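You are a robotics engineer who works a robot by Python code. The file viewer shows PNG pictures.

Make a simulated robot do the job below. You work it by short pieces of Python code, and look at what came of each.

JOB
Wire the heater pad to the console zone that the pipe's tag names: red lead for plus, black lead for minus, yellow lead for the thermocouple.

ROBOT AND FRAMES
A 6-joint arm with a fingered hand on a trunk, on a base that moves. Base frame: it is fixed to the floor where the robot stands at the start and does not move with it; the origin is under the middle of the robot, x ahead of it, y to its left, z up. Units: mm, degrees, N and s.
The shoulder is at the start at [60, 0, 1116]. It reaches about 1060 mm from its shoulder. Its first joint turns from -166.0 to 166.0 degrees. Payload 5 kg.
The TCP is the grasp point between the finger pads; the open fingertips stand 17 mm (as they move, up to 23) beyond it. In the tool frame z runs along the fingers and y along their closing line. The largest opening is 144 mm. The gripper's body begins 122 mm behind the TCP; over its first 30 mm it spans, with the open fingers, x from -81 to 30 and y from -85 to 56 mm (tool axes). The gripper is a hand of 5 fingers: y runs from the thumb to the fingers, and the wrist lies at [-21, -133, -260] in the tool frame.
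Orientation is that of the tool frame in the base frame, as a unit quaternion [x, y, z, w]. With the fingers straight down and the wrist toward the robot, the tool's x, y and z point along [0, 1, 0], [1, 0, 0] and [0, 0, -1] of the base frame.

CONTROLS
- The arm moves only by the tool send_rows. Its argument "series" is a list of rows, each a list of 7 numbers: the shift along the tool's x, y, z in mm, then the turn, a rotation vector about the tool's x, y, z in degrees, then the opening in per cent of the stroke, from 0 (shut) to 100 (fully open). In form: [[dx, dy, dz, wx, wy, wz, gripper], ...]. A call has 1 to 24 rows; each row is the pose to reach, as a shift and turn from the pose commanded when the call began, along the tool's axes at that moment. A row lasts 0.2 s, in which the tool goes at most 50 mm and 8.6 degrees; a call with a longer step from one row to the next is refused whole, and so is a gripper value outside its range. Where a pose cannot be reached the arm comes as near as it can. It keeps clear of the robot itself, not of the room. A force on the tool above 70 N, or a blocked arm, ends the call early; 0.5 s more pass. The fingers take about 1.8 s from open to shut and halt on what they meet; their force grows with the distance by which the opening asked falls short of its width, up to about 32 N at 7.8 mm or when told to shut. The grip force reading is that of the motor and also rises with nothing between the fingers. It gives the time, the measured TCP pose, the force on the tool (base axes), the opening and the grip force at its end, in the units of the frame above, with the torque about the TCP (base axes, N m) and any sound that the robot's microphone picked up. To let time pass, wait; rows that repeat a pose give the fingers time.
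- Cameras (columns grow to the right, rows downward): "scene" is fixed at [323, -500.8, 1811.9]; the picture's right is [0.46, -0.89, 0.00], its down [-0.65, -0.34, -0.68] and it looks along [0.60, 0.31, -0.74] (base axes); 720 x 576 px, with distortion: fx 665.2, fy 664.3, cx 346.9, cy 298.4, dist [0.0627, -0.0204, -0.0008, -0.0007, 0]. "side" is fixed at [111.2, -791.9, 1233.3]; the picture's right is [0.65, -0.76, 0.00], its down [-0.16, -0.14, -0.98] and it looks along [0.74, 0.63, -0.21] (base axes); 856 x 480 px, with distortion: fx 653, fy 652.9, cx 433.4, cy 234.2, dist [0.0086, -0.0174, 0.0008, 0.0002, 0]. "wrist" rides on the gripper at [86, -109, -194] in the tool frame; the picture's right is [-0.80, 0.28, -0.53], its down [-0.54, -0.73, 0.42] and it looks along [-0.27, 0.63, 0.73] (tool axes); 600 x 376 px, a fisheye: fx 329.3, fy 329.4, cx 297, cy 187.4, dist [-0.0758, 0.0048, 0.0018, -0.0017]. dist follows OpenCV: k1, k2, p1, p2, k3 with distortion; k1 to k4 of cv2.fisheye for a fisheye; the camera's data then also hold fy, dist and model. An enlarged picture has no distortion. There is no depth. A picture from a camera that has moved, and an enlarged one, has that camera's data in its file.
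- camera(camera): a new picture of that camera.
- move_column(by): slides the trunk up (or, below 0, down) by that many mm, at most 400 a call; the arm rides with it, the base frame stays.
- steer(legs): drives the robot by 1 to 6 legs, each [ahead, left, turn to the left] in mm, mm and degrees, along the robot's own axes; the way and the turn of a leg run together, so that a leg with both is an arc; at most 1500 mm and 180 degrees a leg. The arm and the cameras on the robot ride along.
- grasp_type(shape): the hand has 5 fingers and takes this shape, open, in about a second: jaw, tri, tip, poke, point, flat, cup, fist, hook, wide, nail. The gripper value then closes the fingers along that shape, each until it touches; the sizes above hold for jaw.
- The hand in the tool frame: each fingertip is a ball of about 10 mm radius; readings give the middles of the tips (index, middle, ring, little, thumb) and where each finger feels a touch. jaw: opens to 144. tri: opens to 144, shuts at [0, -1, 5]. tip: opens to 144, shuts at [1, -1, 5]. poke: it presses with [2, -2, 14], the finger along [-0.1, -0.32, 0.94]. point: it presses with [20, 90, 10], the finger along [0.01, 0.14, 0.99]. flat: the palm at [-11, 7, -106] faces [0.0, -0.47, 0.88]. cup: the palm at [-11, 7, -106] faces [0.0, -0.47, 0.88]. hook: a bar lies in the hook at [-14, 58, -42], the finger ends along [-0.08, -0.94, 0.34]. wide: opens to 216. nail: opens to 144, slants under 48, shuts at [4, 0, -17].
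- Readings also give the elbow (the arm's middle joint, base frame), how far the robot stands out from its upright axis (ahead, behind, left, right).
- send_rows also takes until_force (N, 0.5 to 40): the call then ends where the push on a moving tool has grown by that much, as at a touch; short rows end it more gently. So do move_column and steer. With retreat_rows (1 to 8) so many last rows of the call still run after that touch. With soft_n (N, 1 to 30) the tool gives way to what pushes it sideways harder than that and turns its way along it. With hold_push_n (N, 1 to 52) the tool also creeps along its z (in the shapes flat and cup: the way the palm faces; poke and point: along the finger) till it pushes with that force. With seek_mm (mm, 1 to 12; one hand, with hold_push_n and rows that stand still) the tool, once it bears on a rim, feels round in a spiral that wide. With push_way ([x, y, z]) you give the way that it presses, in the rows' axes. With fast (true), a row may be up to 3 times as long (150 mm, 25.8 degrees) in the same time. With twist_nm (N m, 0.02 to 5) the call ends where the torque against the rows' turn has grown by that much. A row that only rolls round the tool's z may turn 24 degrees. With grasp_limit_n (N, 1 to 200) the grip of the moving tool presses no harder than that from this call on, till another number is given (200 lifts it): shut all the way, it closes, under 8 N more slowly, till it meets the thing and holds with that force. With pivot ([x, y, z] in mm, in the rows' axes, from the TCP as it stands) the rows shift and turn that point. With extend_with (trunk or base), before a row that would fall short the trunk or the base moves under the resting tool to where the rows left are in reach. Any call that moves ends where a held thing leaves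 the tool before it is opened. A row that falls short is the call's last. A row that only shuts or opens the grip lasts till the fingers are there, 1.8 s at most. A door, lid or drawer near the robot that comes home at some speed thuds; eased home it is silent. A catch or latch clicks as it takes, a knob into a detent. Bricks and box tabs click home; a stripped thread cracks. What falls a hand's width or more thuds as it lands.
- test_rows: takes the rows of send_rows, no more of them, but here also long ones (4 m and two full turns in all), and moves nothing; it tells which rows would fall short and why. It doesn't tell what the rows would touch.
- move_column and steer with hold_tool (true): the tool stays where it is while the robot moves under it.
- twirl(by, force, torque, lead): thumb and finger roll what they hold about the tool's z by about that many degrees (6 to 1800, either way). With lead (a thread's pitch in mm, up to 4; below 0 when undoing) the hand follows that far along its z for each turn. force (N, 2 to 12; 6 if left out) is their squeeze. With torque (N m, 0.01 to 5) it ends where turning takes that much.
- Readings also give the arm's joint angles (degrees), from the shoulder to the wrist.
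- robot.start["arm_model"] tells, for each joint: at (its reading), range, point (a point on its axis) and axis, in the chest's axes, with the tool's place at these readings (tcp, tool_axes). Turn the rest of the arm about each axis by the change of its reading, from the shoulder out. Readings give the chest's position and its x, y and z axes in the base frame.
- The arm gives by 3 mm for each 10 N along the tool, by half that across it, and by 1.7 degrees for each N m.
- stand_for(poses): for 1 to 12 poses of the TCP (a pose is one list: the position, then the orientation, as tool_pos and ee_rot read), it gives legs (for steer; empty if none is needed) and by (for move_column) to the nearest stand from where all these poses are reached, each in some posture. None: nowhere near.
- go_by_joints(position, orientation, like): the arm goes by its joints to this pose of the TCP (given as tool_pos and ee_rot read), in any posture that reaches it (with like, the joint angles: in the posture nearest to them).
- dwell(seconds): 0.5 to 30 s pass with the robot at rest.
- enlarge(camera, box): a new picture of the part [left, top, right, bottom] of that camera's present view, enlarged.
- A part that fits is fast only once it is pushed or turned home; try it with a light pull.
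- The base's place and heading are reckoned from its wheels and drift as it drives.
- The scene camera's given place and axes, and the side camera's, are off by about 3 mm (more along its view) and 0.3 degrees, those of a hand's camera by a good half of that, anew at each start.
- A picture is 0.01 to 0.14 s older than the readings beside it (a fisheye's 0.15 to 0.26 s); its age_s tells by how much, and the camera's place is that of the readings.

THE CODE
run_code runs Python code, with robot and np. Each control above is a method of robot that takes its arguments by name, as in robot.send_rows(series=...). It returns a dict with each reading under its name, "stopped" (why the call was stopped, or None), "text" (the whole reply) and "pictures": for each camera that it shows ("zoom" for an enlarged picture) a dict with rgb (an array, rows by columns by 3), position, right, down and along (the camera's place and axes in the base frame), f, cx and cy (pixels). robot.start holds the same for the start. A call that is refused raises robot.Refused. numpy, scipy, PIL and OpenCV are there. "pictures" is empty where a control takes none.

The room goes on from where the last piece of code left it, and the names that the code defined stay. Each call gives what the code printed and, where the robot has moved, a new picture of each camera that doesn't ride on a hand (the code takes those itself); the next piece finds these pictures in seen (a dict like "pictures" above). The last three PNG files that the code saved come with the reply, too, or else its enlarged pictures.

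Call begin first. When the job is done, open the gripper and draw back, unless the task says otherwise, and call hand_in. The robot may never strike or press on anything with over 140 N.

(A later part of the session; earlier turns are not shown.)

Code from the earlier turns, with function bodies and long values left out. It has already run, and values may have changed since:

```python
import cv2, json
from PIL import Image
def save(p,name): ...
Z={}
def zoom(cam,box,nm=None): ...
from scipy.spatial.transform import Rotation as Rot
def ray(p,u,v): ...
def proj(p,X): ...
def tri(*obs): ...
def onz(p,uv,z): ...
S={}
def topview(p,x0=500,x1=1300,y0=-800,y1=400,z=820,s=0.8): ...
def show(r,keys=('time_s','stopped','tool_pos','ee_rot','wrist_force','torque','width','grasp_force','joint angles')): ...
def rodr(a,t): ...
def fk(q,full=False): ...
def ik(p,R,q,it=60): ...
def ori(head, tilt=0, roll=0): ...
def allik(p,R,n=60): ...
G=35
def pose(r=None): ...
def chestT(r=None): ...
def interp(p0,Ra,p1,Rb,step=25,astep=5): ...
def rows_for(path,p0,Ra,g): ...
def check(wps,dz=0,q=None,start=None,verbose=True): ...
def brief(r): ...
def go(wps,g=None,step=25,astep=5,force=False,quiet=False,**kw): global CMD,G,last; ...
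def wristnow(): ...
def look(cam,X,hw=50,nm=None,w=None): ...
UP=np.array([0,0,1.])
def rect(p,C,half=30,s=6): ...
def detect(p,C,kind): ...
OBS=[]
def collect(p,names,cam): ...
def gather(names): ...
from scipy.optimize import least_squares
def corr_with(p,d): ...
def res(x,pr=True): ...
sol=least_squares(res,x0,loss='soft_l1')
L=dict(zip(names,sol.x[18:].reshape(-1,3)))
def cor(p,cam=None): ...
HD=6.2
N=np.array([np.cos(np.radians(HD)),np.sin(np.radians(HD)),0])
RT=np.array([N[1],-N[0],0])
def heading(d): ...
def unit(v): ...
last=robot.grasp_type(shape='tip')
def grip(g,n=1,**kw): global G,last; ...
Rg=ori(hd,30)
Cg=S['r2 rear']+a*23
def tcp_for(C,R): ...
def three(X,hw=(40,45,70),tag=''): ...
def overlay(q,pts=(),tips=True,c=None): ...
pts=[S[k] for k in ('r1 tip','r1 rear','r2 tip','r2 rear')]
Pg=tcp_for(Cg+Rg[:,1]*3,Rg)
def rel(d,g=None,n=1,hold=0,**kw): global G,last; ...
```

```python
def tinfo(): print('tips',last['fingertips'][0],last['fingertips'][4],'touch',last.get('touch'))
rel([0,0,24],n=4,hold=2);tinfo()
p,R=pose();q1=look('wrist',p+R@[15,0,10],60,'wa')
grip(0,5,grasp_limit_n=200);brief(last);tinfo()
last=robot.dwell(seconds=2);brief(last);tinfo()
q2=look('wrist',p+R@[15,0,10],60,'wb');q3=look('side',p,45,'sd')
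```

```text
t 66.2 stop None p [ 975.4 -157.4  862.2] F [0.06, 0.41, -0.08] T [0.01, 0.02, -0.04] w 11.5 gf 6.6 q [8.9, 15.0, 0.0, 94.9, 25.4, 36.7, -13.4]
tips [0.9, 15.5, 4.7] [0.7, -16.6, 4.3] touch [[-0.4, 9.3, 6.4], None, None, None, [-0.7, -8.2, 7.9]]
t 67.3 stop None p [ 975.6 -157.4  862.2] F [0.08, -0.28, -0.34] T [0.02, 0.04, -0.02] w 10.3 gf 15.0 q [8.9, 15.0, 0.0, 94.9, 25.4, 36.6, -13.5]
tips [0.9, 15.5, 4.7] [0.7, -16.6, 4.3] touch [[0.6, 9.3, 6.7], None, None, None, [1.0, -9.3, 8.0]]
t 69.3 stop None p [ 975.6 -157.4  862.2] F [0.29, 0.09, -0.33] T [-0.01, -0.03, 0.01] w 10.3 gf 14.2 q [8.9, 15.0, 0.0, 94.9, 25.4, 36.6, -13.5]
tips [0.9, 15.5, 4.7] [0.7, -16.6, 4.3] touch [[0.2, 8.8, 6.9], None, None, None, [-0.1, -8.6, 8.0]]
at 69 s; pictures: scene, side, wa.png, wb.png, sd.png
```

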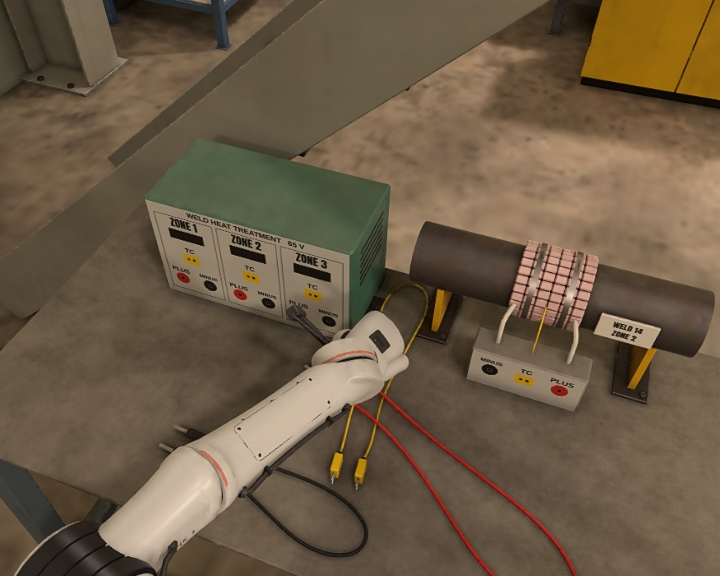

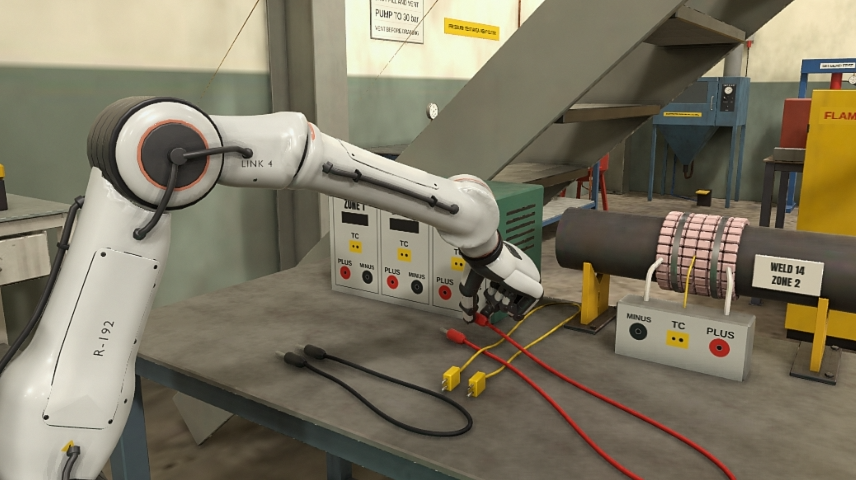

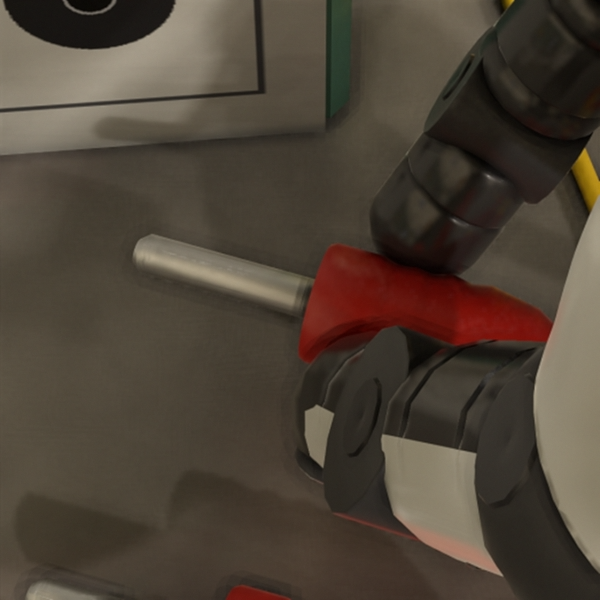

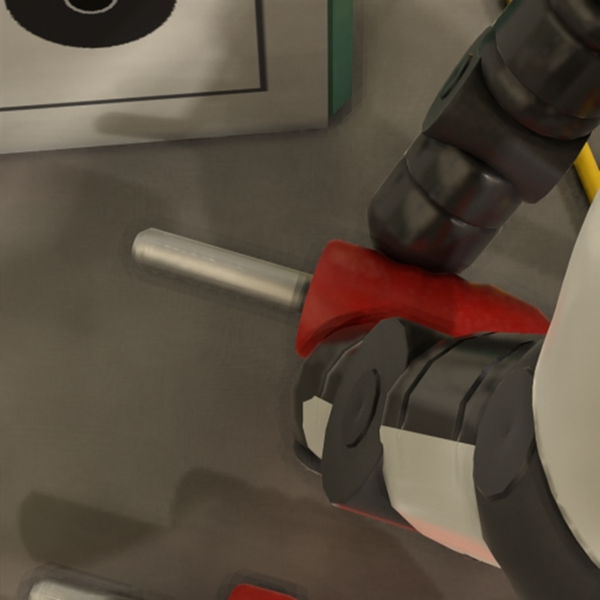

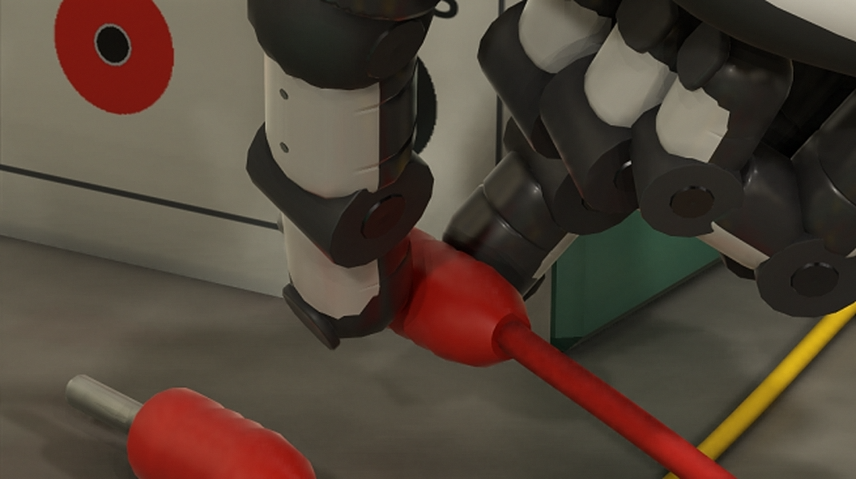

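```python
go([([965,-185,915],ori(70,30)),([950,-380,925],ori(50,30))],step=15,astep=3);tinfo()
p,R=pose();q2=look('wrist',p+R@[15,0,10],60,'wb')
```

```text
t 73.6 stop None p [ 947.9 -381.2  922.5] F [-0.2, -0.5, -0.5] T [0.03, -0.02, 0.03] w 9.9 gf 14.0 q [26.6, 12.4, 0.0, 90.0, 15.3, 41.4, -2.8]
tips [1.7, 14.5, 6.5] [2.2, -16.4, 3.3] touch [[1.6, 9.8, 7.6], None, None, None, [0.3, -8.8, 7.9]]
at 74 s; pictures: scene, side, wb.png
```

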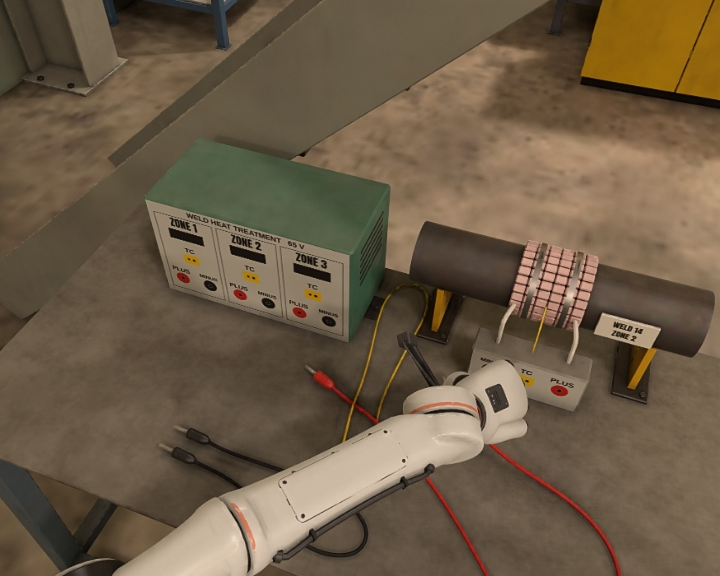

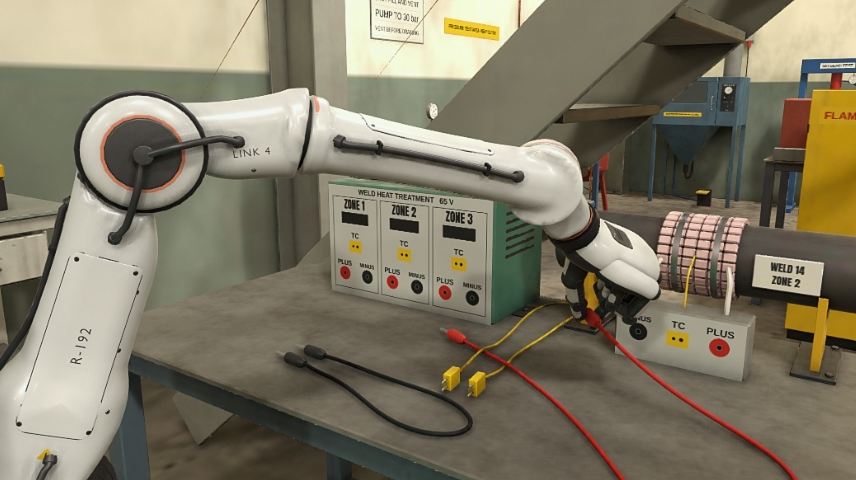

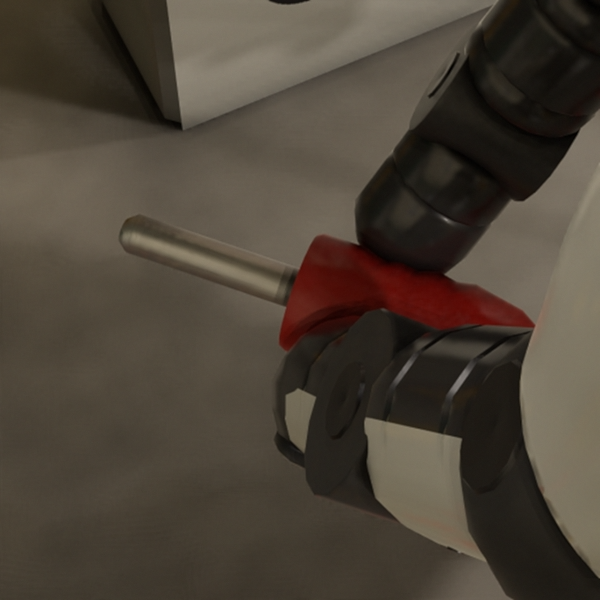

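```python
Ri=ori(HD,30)
Pp=L['pP']-N*73+[0,0,11]
go([([960,-500,915],ori(25,30)),(Pp-N*15+[0,0,10],Ri),(Pp,Ri)],step=15,astep=3);tinfo()
last=robot.dwell(seconds=0.5)
_=three(L['pP']-N*30,hw=(45,55,80))
```

```text
t 77.7 stop None p [1006.6 -532.7  872.7] F [-0.7, -0.1, -0.4] T [-0.01, -0.03, 0.02] w 9.4 gf 14.9 q [22.9, 28.7, 0.0, 73.9, -43.8, 45.5, 77.4]
tips [0.5, 15.6, 5.4] [1.8, -17.2, 3.7] touch [[-0.6, 8.7, 8.1], None, None, None, [-0.4, -8.0, 8.2]]
at 78 s; pictures: scene, side, sc.png, sd.png, wr.png
```

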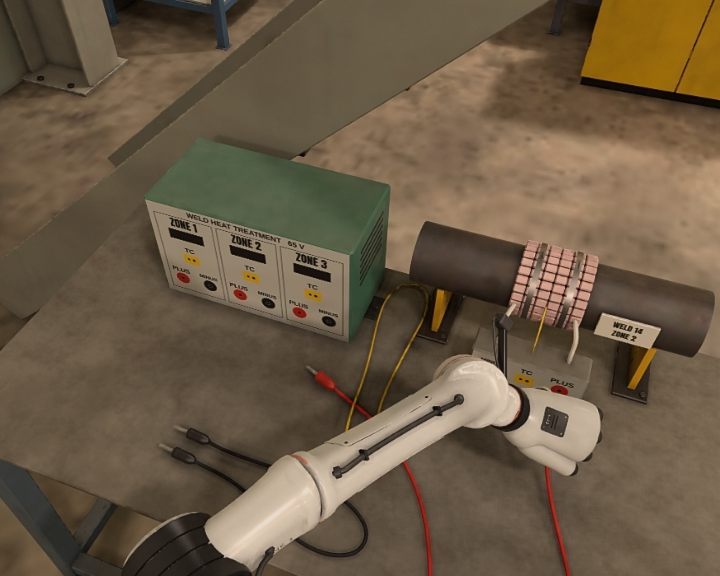

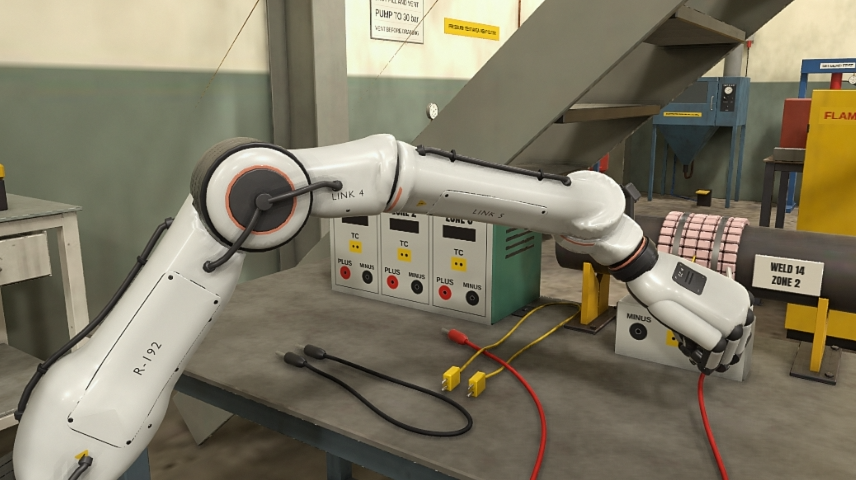

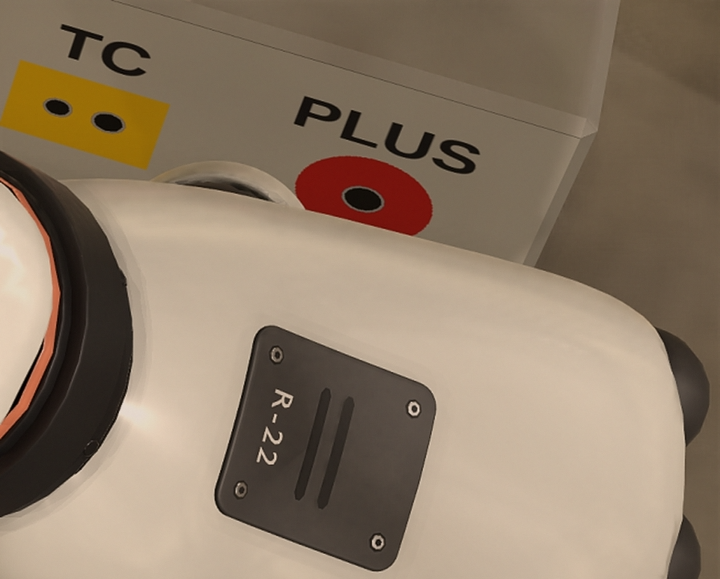

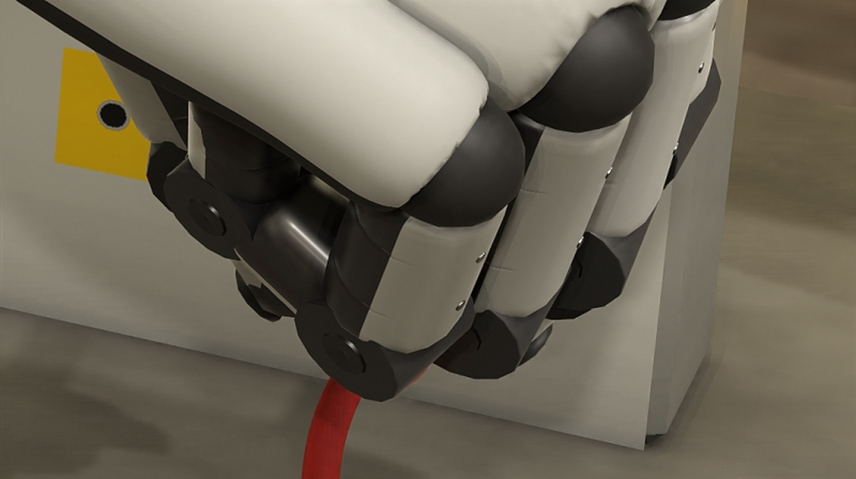

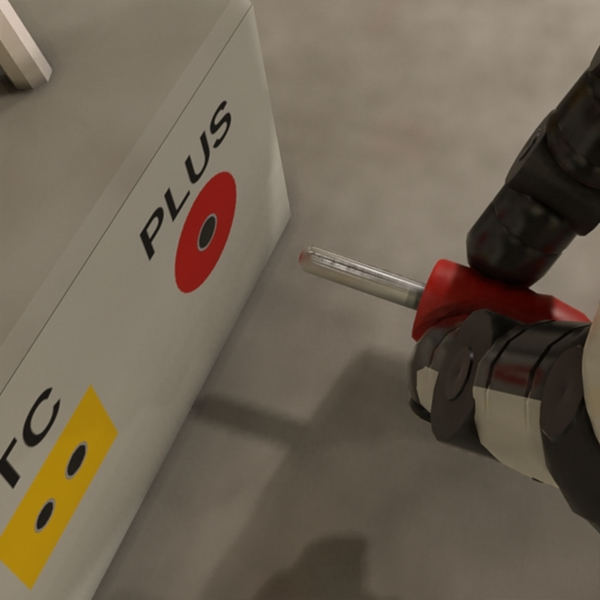

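```python
def tool_cam(q):
    # corrected wrist camera expressed in the tool frame (averaged mount)
    c=dict(q);c['position']=WC['position'];c['right'],c['down'],c['along']=WC['right'],WC['down'],WC['along'];return c
ws=[o['p'] for o in OBS if o['cam']=='wrist'];acc=[]
for q in ws:
    c=cor(q);p,R=q['tool'];acc.append(np.r_[R.T@(c['position']-p),R.T@c['right'],R.T@c['down'],R.T@c['along']])
acc=np.array(acc);m=acc.mean(0);print(m,acc.std(0)*1000)
Rw=Rot.from_matrix(m[3:].reshape(3,3).T).as_matrix();WC=dict(position=m[:3],right=Rw[:,0],down=Rw[:,1],along=Rw[:,2])
def lookT(Xt,hw=50,nm=None):
    w0=dict(robot.start['pictures']['wrist']);w0.update(WC)
    return look('wrist',Xt,hw,nm,w=w0)
q=lookT([32,0,22],42,'wa')
print(q['f'],q['cx'],q['cy'],Z['wb']['f'],Z['wb']['cx'],Z['wb']['cy'])
```

```text
[  84.26 -112.12 -189.37   -0.8     0.28   -0.53   -0.54   -0.72    0.43   -0.27    0.63    0.73] [ 772.57 1599.31  914.81    0.95    1.85    1.38    1.14    0.7     1.8     1.3     1.37    1.37]
2201.6 673.6 -58.2 1543.6 443.2 -18.8
at 78 s; pictures: wa.png
```

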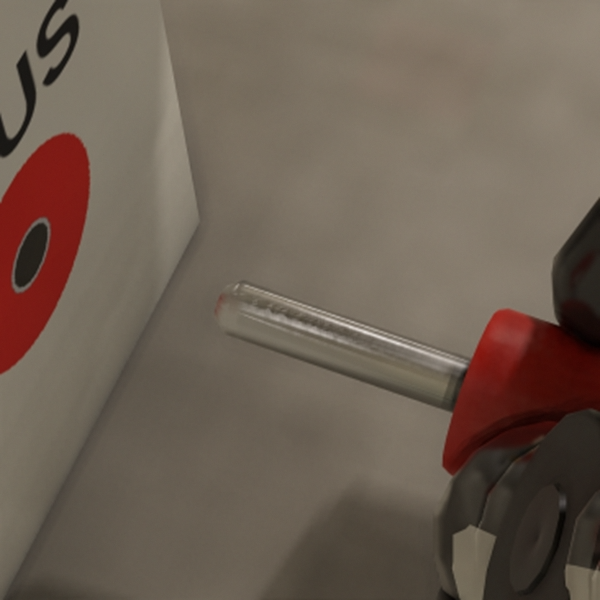

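```python
def from_tool(q,W=None):
    W=W or WC;p,R=q['tool'];c=dict(q);c['position']=p+R@W['position']
    for k in('right','down','along'): c[k]=R@W[k]
    return c
seenp=set()
for q,a_ in zip(ws,acc):
    k=tuple(np.round(q['tool'][0]))
    if k not in seenp: seenp.add(k);print(k,a_[:3]-m[:3],np.degrees(Rot.from_matrix(Rw.T@a_[3:].reshape(3,3).T).as_rotvec()))
OB0=OBS
OBS=[dict(o,p=from_tool(o['p'])) if o['cam']=='wrist' else o for o in OB0]
def res2(x,pr=True):
    r=res(x,False);Dd=x[:18].reshape(3,6)
    return np.r_[r,Dd[0]/[4,4,4,.4,.4,.4],Dd[1]/[6,6,8,.5,.5,.5],Dd[2]/[6,6,8,.5,.5,.5]] if pr else r
x1=sol.x.copy();x1[:6]=0
sol2=least_squares(res2,x1,loss='soft_l1');print(sol.cost,sol2.cost);print(sol2.x[:18].reshape(3,6))
r=res2(sol2.x,False).reshape(-1,2);seenp=set()
for o,e in zip(OBS,r):
    if o['cam']=='wrist':
        k=tuple(np.round(o['p']['tool'][0]))
        if k not in seenp: seenp.add(k);print(o['n'],k,e*.5)
print(sol2.x[18:].reshape(-1,3)-sol.x[18:].reshape(-1,3))
OBS=OB0
```

```text
(np.float64(760.0), np.float64(-301.0), np.float64(1030.0)) [-0.14  0.38 -0.15] [-0.14 -0.15 -0.17]
(np.float64(872.0), np.float64(-152.0), np.float64(962.0)) [ 0.19 -0.22 -0.26] [ 0.07  0.12 -0.04]
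(np.float64(847.0), np.float64(-49.0), np.float64(948.0)) [ 0.27  2.2  -0.44] [ 0.08 -0.11  0.13]
(np.float64(881.0), np.float64(60.0), np.float64(950.0)) [-1.3  -3.24  1.6 ] [0.08 0.12 0.06]
(np.float64(900.0), np.float64(9.0), np.float64(899.0)) [-0.89  0.12 -1.19] [ 0.01 -0.03 -0.05]
(np.float64(881.0), np.float64(-98.0), np.float64(930.0)) [1.05 1.06 0.63] [-0.05 -0.04  0.08]
(np.float64(879.0), np.float64(-400.0), np.float64(949.0)) [ 0.44  0.25 -0.94] [-0.1   0.08 -0.05]
(np.float64(930.0), np.float64(-480.0), np.float64(951.0)) [1.2  0.28 1.79] [-0.08  0.07  0.05]
(np.float64(960.0), np.float64(-543.0), np.float64(899.0)) [ 0.52 -1.68 -0.51] [0.02 0.07 0.05]
(np.float64(898.0), np.float64(-558.0), np.float64(949.0)) [ 1.24  0.85 -0.48] [-0.04  0.02  0.06]
74.25802920752645 52.81195923292021
[[ 4.85 -7.02 -1.6  -0.65 -0.46 -0.44]
 [ 2.43 -2.1  -0.71 -0.02  0.16 -0.2 ]
 [-2.09 -0.46 -6.38  0.11  0.03  0.22]]
cP (np.float64(760.0), np.float64(-301.0), np.float64(1030.0)) [-0.13  0.14]
cP (np.float64(872.0), np.float64(-152.0), np.float64(962.0)) [-0.12 -0.06]
cP (np.float64(847.0), np.float64(-49.0), np.float64(948.0)) [ 0.06 -1.03]
cP (np.float64(881.0), np.float64(60.0), np.float64(950.0)) [-0.11  1.08]
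cP (np.float64(900.0), np.float64(9.0), np.float64(899.0)) [ 0.33 -0.4 ]
c3P (np.float64(881.0), np.float64(-98.0), np.float64(930.0)) [-1.45 -0.15]
pM (np.float64(879.0), np.float64(-400.0), np.float64(949.0)) [ 0.81 -0.42]
pM (np.float64(930.0), np.float64(-480.0), np.float64(951.0)) [ 0.03 -0.69]
pP (np.float64(960.0), np.float64(-543.0), np.float64(899.0)) [-0.5   1.72]
pM (np.float64(898.0), np.float64(-558.0), np.float64(949.0)) [ 0.05 -0.77]
[[-2.35 -1.52  4.32]
 [-2.07 -1.3   3.91]
 [-2.16 -1.75  4.28]
 [-1.7  -1.    3.37]
 [-1.29 -0.81  2.9 ]
 [-2.65 -1.85  4.82]
 [-0.86 -1.12  1.13]
 [-0.68 -1.59  0.62]
 [-0.87 -1.41  0.91]
 [-1.46 -1.18  3.34]
 [-2.6  -2.25  5.02]
 [-1.43 -0.19  3.09]]
at 78 s; pictures: none, as the robot has not moved
```

```python
def on_y(q,uv,y=0.3):
    o,d=ray(tool_cam(q),*uv);return o+d*(y-o[1])/d[1]
def pininfo(q,tip,base,y=0.3):
    a,b=on_y(q,tip,y),on_y(q,base,y);d=a-b
    print('tip',a,'base',b,'len %.1f'%np.linalg.norm(d),'pitch in tool %.1f'%np.degrees(np.arctan2(d[2],d[0])),'axis z at x=0: %.1f'%(b[2]-b[0]*d[2]/d[0]))
    return a,b
pininfo(Z['wb'],(120,230),(293,288))
pininfo(Z['wa'],(216,302),(460,384))
pininfo(Z['wr'],(301,256),(420,296))
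def locate(names,hw=50):
    # hand pose in the panel frame: orientation from readings, position from the sockets seen
    w=wristnow();w['cam']='wrist';w['tool']=pose();cw=cor(w)
    Rc=np.c_[cw['right'],cw['down'],cw['along']];R1=Rc@Rw.T;R=Rot.from_matrix([R1,pose()[1]]).mean().as_matrix()
    p0=pose()[0];A=np.zeros((3,3));b=np.zeros(3);rs=[]
    for n in names:
        q=look('wrist',L[n],hw,w=w);q['tool']=(p0,R);c=from_tool(q)
        u,v=proj(c,L[n])
        if not(0<u<600 and 0<v<600): continue
        d=detect(c,L[n],n[-1])
        if d is None or not(0.88<d[1]/(780 if n[-1]=='T' else 620)<1.12): print('skip',n,d and d[1]);continue
        o,dr=ray(c,*d[2]);M=np.eye(3)-np.outer(dr,dr);A+=M;b+=M@(L[n]-o);rs.append((n,M,L[n]-o))
    A+=np.eye(3)*0.003;dp=np.linalg.solve(A,b)
    print('locate dp',dp,[(n,round(np.linalg.norm(M@(v-dp)),2)) for n,M,v in rs])
    return p0+dp,R
def inpanel(X,C): v=X-C;return np.array([v@N,v@RT,v[2]])
pt,Rt=locate(['pP','pT','pM'])
a,b=pininfo(Z['wa'],(216,302),(460,384))
print('tip (ahead,right,up)',inpanel(pt+Rt@a,L['pP']),'base',inpanel(pt+Rt@b,L['pP']),'pinch',inpanel(pt+Rt@[0,0.3,8],L['pP']))
```

```text
tip [38.43  0.3  35.63] base [12.01  0.3  22.77] len 29.4 pitch in tool 26.0 axis z at x=0: 16.9
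tip [37.67  0.3  36.35] base [11.45  0.3  23.62] len 29.1 pitch in tool 25.9 axis z at x=0: 18.1
tip [37.23  0.3  36.09] base [11.51  0.3  23.61] len 28.6 pitch in tool 25.9 axis z at x=0: 18.0
locate dp [1.19 0.1  0.81] [('pP', np.float64(0.16)), ('pT', np.float64(0.03)), ('pM', np.float64(0.15))]
tip [37.67  0.3  36.35] base [11.45  0.3  23.62] len 29.1 pitch in tool 25.9 axis z at x=0: 18.1
tip (ahead,right,up) [-21.6    1.93  -2.08] base [-50.68   1.88  -4.07] pinch [-68.38   1.85   3.79]
at 78 s; pictures: 167_zoom.png, 168_zoom.png, 169_zoom.png
```

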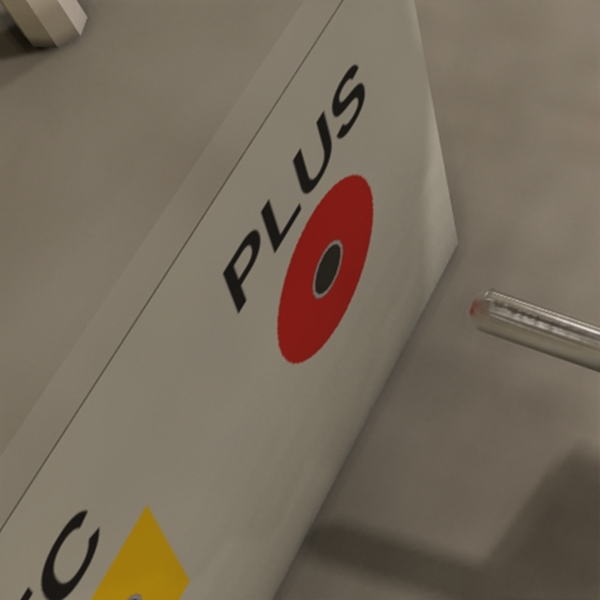

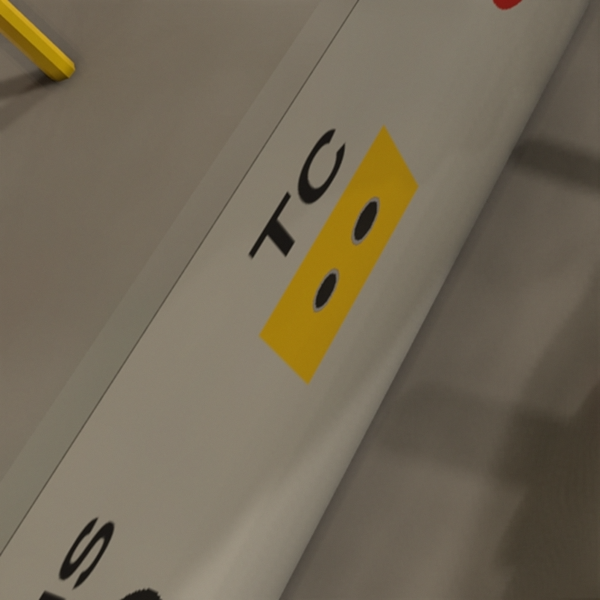

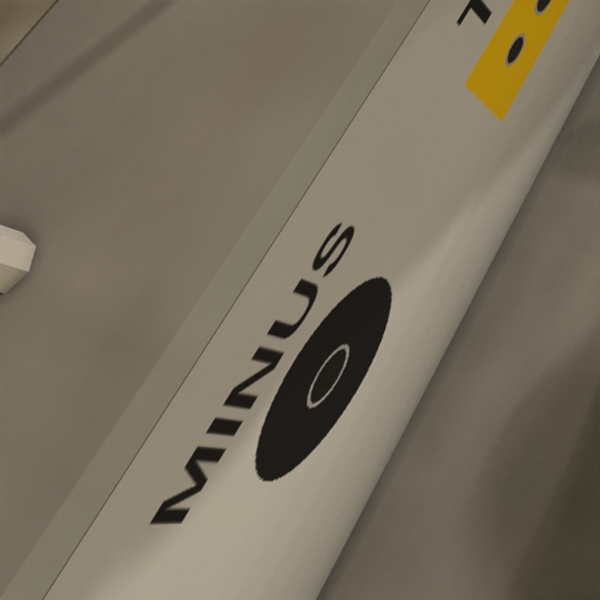

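```python
YP=-3.2
a,b=pininfo(Z['wa'],(216,302),(460,384),YP)
def move(d=(0,0,0),rv=(0,0,0),piv=None,n=None,hold=0,g=None,**kw):
    # relative move from the commanded pose; d and rv (deg) in base axes; piv in tool frame
    global last,G
    if g is not None:G=g
    p,R=pose();dt=R.T@np.array(d,float);rt=R.T@np.array(rv,float);piv=np.zeros(3) if piv is None else np.array(piv)
    n=n or max(1,int(np.ceil(max(np.linalg.norm(dt)/5,np.linalg.norm(rt)/2))));rows=[]
    for k in range(1,n+1):
        Rk=Rot.from_rotvec(np.radians(rt*k/n)).as_matrix();rows.append(list(map(float,np.r_[dt*k/n+piv-Rk@piv,rt*k/n,G])))
    rows+=[rows[-1]]*hold
    last=robot.send_rows(series=rows,**kw);brief(last);return last
def pv(f,r,u): return f*N+r*RT+u*UP
e=inpanel(pt+Rt@a,L['pP']);ax=unit(Rt@(a-b));print(e,ax,np.degrees(np.cross(ax,N)))
move(pv(-6-e[0],-e[1],-e[2]),np.degrees(np.cross(ax,N)),piv=a,hold=2)
pt,Rt=locate(['pP','pT','pM'])
q=lookT([32,0,22],42,'wa')
```

```text
tip [39.12 -3.2  29.32] base [13.71 -3.2  16.99] len 28.2 pitch in tool 25.9 axis z at x=0: 10.3
[-23.83  -1.58   4.74] [0.99 0.11 0.07] [-0.42  3.89  0.09]
t 79.5 stop None p [1025.4 -531.2  872.5] F [0.19, 0.05, 0.33] T [-0.03, 0.01, 0.0] w 10.2 gf 14.5 q [21.5, 34.1, 0.0, 64.4, -45.1, 54.3, 71.1]
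locate dp [ 0.42  0.2  -0.93] [('pP', np.float64(0.11)), ('pT', np.float64(0.07)), ('pM', np.float64(0.17))]
at 79 s; pictures: scene, side, wa.png
```

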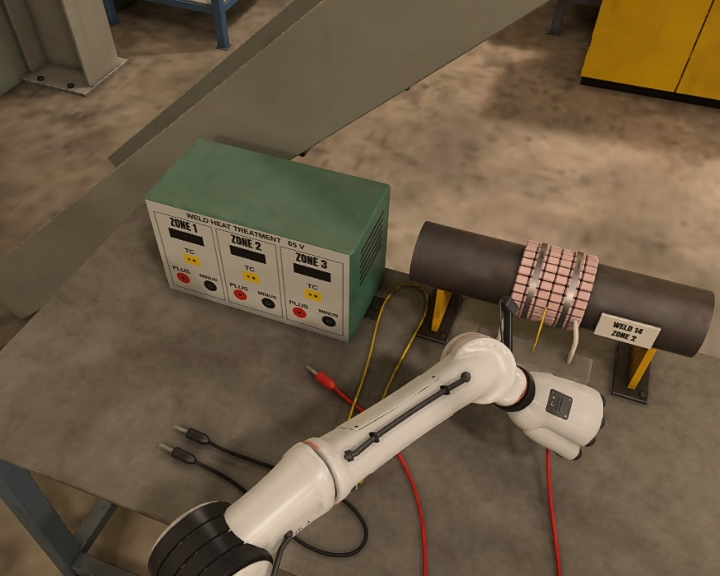

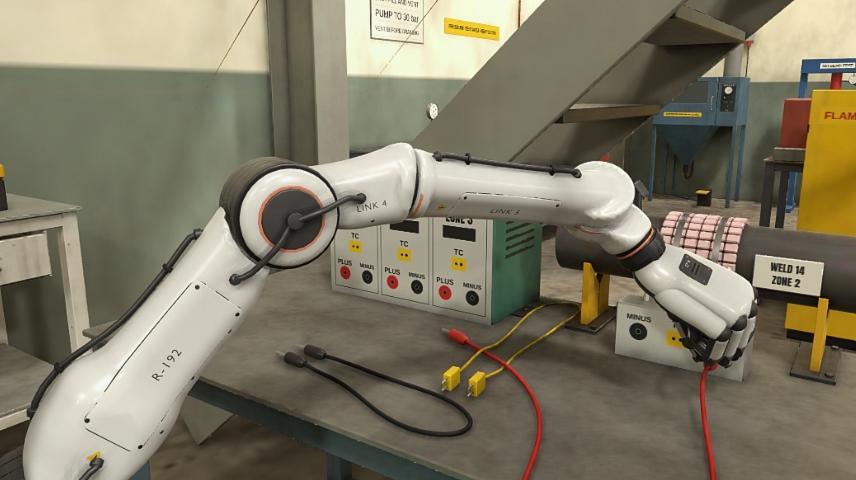

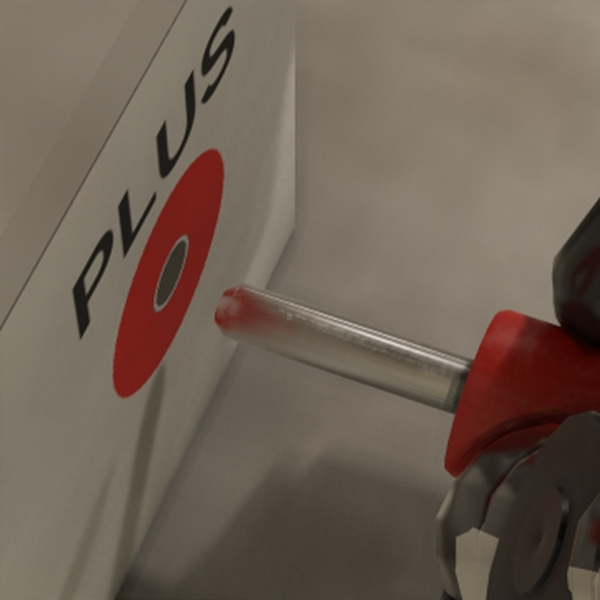

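```python
a,b=pininfo(Z['wa'],(216,305),(460,387),YP)
e=inpanel(pt+Rt@a,L['pP']);print(e,unit(Rt@(a-b)))
move(pv(2,-e[1],-e[2]),hold=1)
move(pv(12,0,0),n=12,until_force=3)
last=robot.dwell(seconds=0.6);brief(last)
pt,Rt=locate(['pT','pM']);print(inpanel(pt+Rt@a,L['pP']))
q=lookT([32,0,22],42,'wa')
```

```text
tip [38.84 -3.2  29.94] base [13.38 -3.2  17.57] len 28.3 pitch in tool 25.9 axis z at x=0: 11.1
[-6.03 -1.34 -1.36] [ 0.99  0.1  -0.  ]
t 79.9 stop None p [1026.5 -531.9  873.9] F [-0.3, -0.3, -0.3] T [-0.03, 0.02, 0.0] w 10.2 gf 14.6 q [21.6, 34.4, 0.0, 63.6, -45.0, 54.7, 70.6]
t 82.7 stop None p [1038.3 -530.3  874.3] F [-1.3, 1.7, -1.0] T [0.01, -0.03, -0.01] w 10.2 gf 14.2 q [21.1, 36.6, 0.0, 60.1, -45.1, 56.2, 69.8]
t 83.3 stop None p [1038.2 -530.5  874. ] F [-0.42, 0.42, -0.05] T [0.0, -0.04, 0.01] w 10.2 gf 14.4 q [21.1, 36.6, 0.0, 60.2, -45.1, 56.1, 69.8]
skip pM 472.6666666666667
locate dp [ 0.89 -0.75  0.36] [('pT', np.float64(0.0))]
[7.17 0.24 1.59]
at 83 s; pictures: scene, side, wa.png
```

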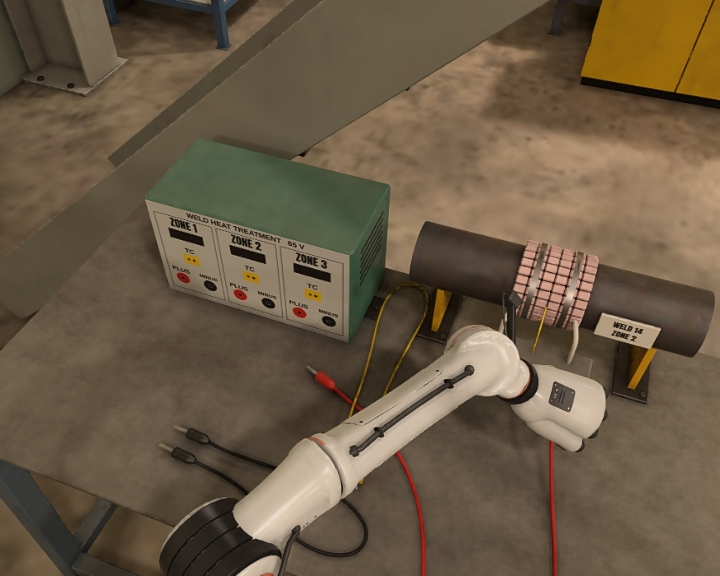

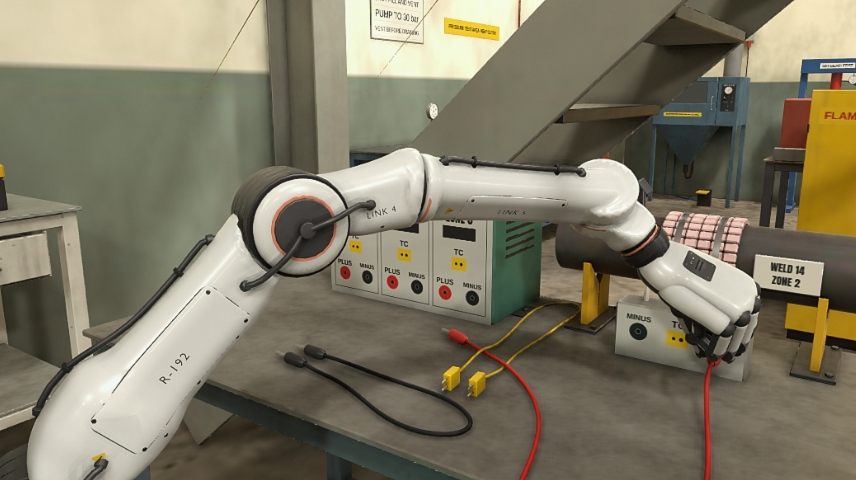

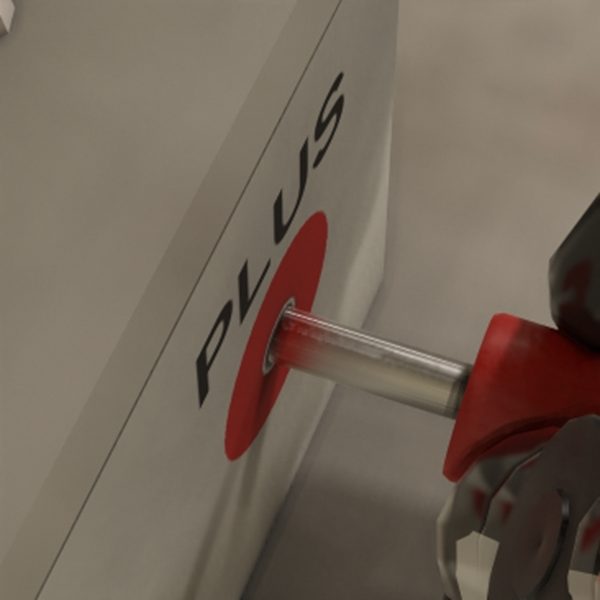

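```python
move(pv(24,-0.3,-0.3),n=16,until_force=10);print(last['text'])
last=robot.dwell(seconds=0.6);brief(last);tinfo()
q=lookT([20,0,15],42,'wa')
```

```text
t 85.1 stop stopped in row 6: the force on the tool changed by as much as was asked; the commanded pose now lies on the row's line, as far along as the tool got p [1041.2 -530.6  874.3] F [-6.7, 0.3, 1.5] T [0.06, -0.01, -0.04] w 9.3 gf 13.6 q [20.9, 37.4, 0.0, 58.7, -45.3, 57.1, 69.4]
time_s: 85.1
tool_pos: [1041.2, -530.6, 874.3]
ee_rot: [0.973, 0.051, 0.223, -0.012]
wrist_force: [-6.7, 0.3, 1.5]
torque: [0.06, -0.01, -0.04]
width: 9.3
grasp_force: 13.6
shape: tip
fingertips: [[5.5, 11.8, 4.5], [-12.0, -3.6, -83.4], [-34.6, -6.0, -91.9], [-52.7, -8.3, -99.6], [2.4, -16.2, 4.3]]
touch: [[4.1, 6.8, 7.9], -, -, -, [1.4, -8.5, 8.0]]
joint angles: [20.9, 37.4, 0.0, 58.7, -45.3, 57.1, 69.4]
elbow: [512.0, -262.4, 1102.4]
joints allow a turn about the tool's z of: [20.0, -30.0]
trunk travel left (down, up): [-258.0, 332.0]
robot x, y, heading: [222.6, -174.0, -0.4]
stands out: [845.0, 319.0, 319.0, 422.0]
chest position: [222.7, -174.5, 848.8]
chest axes: [[1.0, -0.003, -0.0009], [0.003, 1.0, 0.0003], [0.0009, -0.0004, 1.0]]
stopped in row 6: the force on the tool changed by as much as was asked; the commanded pose now lies on the row's line, as far along as the tool got
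t 85.7 stop None p [1043.  -529.1  876.2] F [-2.17, 1.7, 2.99] T [0.01, -0.02, 0.01] w 10.9 gf 5.1 q [20.9, 37.5, 0.0, 58.6, -45.2, 56.9, 69.4]
tips [1.3, 13.9, 4.6] [1.5, -17.3, 4.2] touch [[-0.6, 6.7, 9.6], None, None, None, [-1.3, -9.4, 7.7]]
at 86 s; pictures: scene, side, wa.png
```

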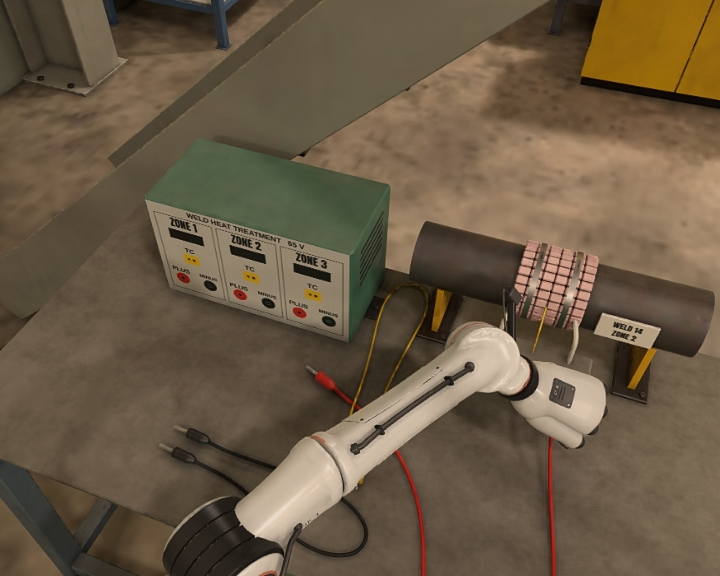

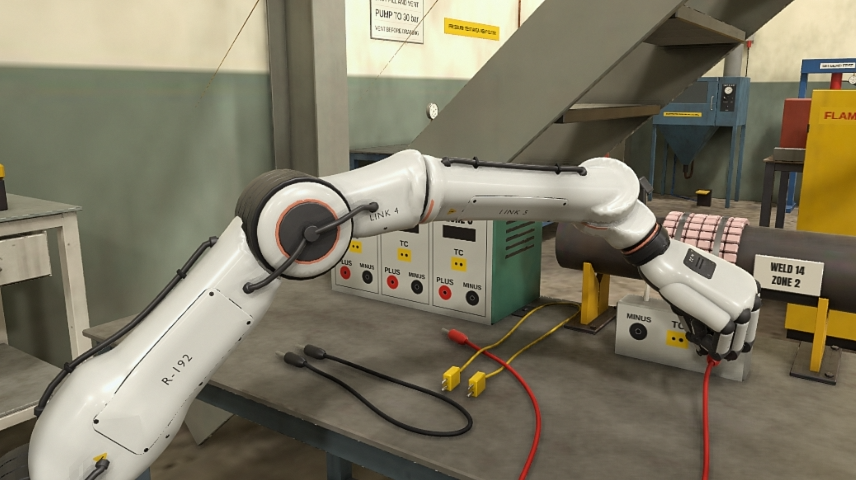

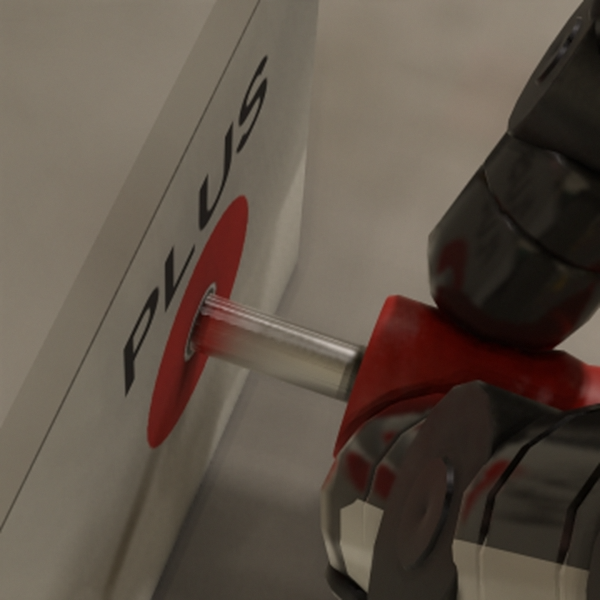

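```python
grip(0,4,grasp_limit_n=200);brief(last);tinfo()
for k in range(3):
    move(pv(3,0,0),n=3,hold=2);tinfo()
    if 'sound' in last['text'] or 'click' in last['text']: print(last['text'])
q=lookT([20,0,15],42,'wa')
```

```text
t 86.6 stop None p [1043.  -529.1  876.2] F [-1.45, 1.93, 3.1] T [-0.01, -0.01, 0.02] w 11.0 gf 5.9 q [20.8, 37.5, 0.0, 58.6, -45.2, 56.9, 69.4]
tips [1.3, 13.9, 4.6] [1.5, -17.3, 4.2] touch [[0.5, 6.7, 9.2], None, None, None, [-0.5, -7.9, 8.4]]
t 87.7 stop None p [1045.3 -529.2  875.5] F [-5.56, 2.51, 3.23] T [0.05, 0.06, 0.0] w 11.2 gf 4.8 q [20.8, 38.0, 0.0, 57.7, -45.2, 57.5, 69.0]
tips [1.3, 13.9, 4.6] [0.1, -16.0, 3.9] touch [[-0.2, 6.7, 9.0], None, None, None, [-0.9, -9.7, 8.7]]
t 88.8 stop None p [1048.1 -529.6  876.4] F [-4.63, 2.4, 3.4] T [0.03, 0.01, 0.02] w 11.4 gf 4.9 q [20.7, 38.7, 0.0, 56.5, -45.3, 58.2, 68.7]
tips [0.7, 13.2, 4.3] [0.1, -16.1, 3.7] touch [[0.6, 5.8, 9.6], None, None, None, [-0.7, -8.7, 7.5]]
t 89.9 stop None p [1050.8 -528.3  877.6] F [-7.13, 1.98, 5.35] T [0.05, 0.05, 0.0] w 11.5 gf 4.9 q [20.5, 39.2, 0.0, 55.6, -45.4, 58.6, 68.5]
tips [0.7, 13.2, 4.3] [0.1, -16.1, 3.7] touch [[0.5, 6.2, 9.6], None, None, None, [-1.2, -9.1, 8.4]]
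at 90 s; pictures: scene, side, wa.png
```

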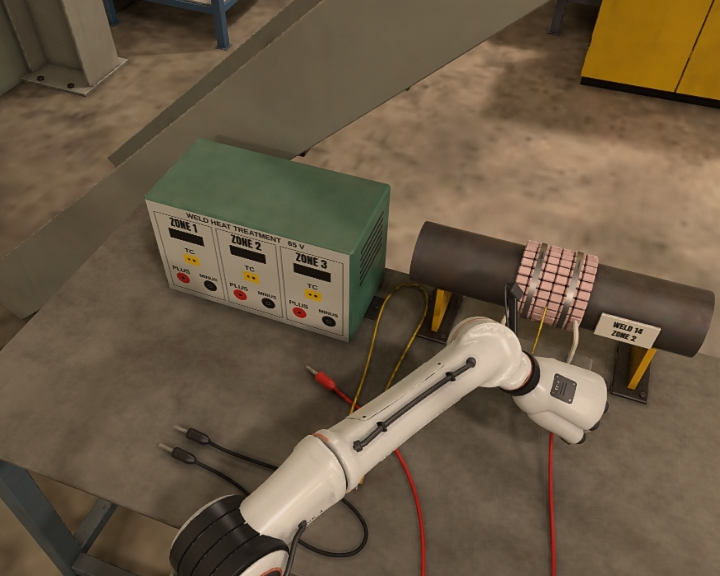

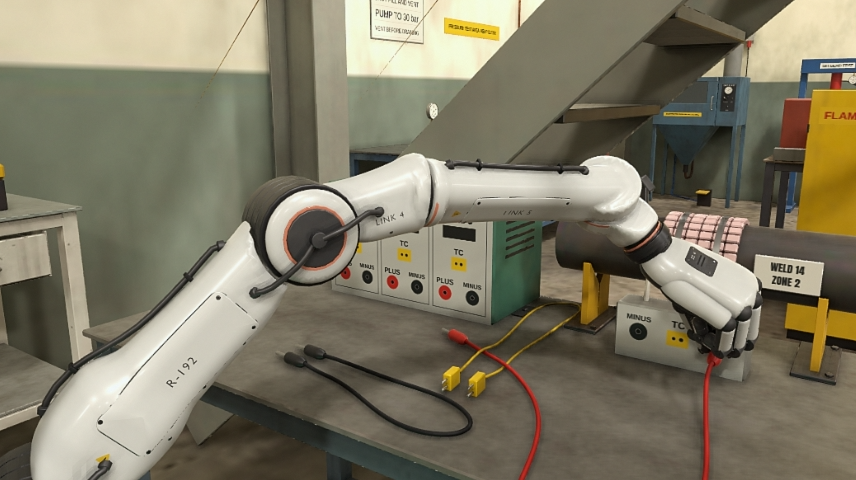

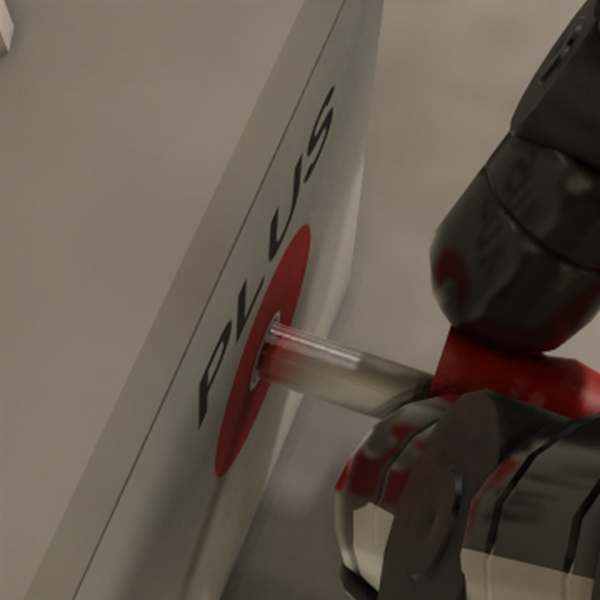

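```python
q=look('side',L['pP']-N*55,36,'sd');c=cor(q)
im=overlay(q,[L['pP']-N*s for s in (0,18,40,62)]);Image.fromarray(im).save('o1.png')
print(proj(c,L['pP']-N*62),proj(c,L['pP']-N*62+UP),proj(c,L['pP']-N*62+RT))
```

```text
[427.76 258.25] [428.52 250.35] [436.71 260.17]
at 90 s; pictures: sd.png, o1.png
```

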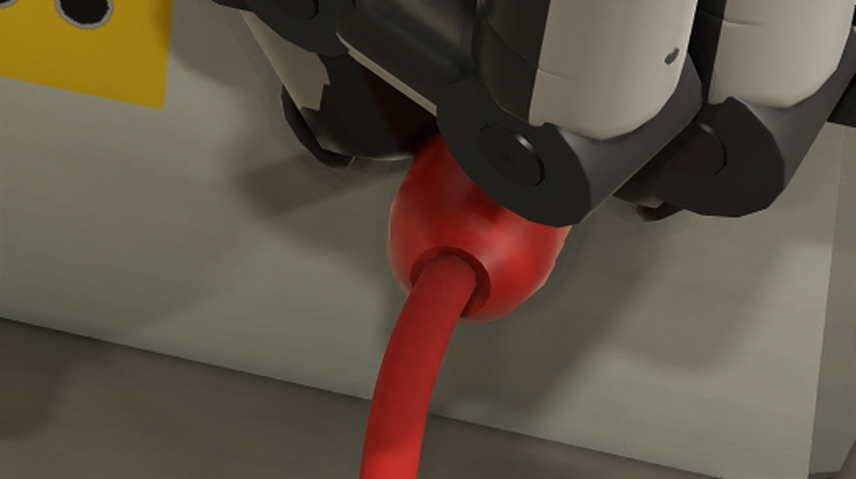

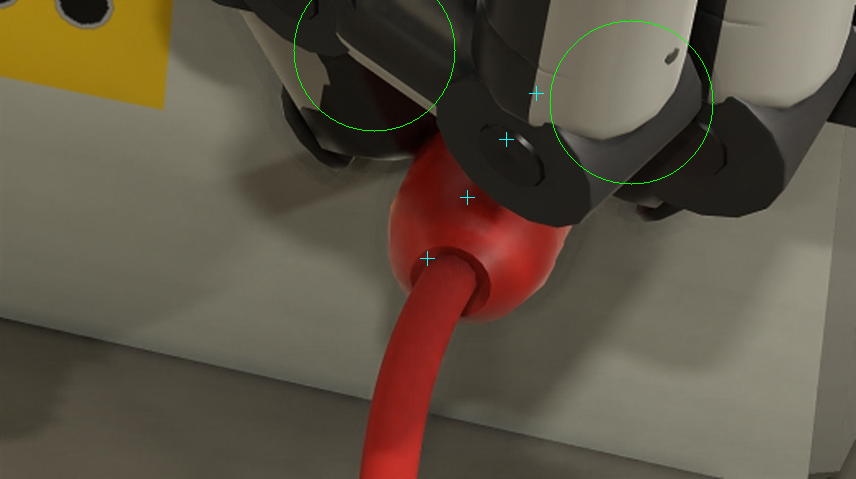

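```python
move(pv(-1.5,-0.5,1.0),n=1,hold=1)
grip(21,2);brief(last)
move(pv(-14,0,0),n=3,hold=1)
q=look('side',L['pP']-N*55,36,'sd');Image.fromarray(overlay(q,[L['pP']-N*s for s in (0,18,40,62)])).save('o1.png')
q=lookT([20,0,15],50,'wa')
```

```text
t 90.4 stop None p [1050.4 -527.9  877.7] F [-4.5, 1.7, 3.4] T [-0.04, 0.01, 0.07] w 11.4 gf 4.8 q [20.5, 39.0, 0.0, 55.9, -45.4, 58.5, 68.7]
t 92.8 stop None p [1049.1 -528.6  878.5] F [0.11, 0.23, 0.5] T [0.01, 0.02, 0.03] w 31.6 gf 0.1 q [20.5, 38.6, 0.0, 56.4, -45.4, 58.4, 68.7]
t 93.8 stop None p [1036.3 -531.6  875.7] F [-0.4, -0.4, -0.3] T [0.01, 0.03, -0.04] w 31.7 gf 0.0 q [21.2, 36.2, 0.0, 60.6, -45.1, 56.1, 69.8]
at 94 s; pictures: scene, side, sd.png, o1.png, wa.png
```

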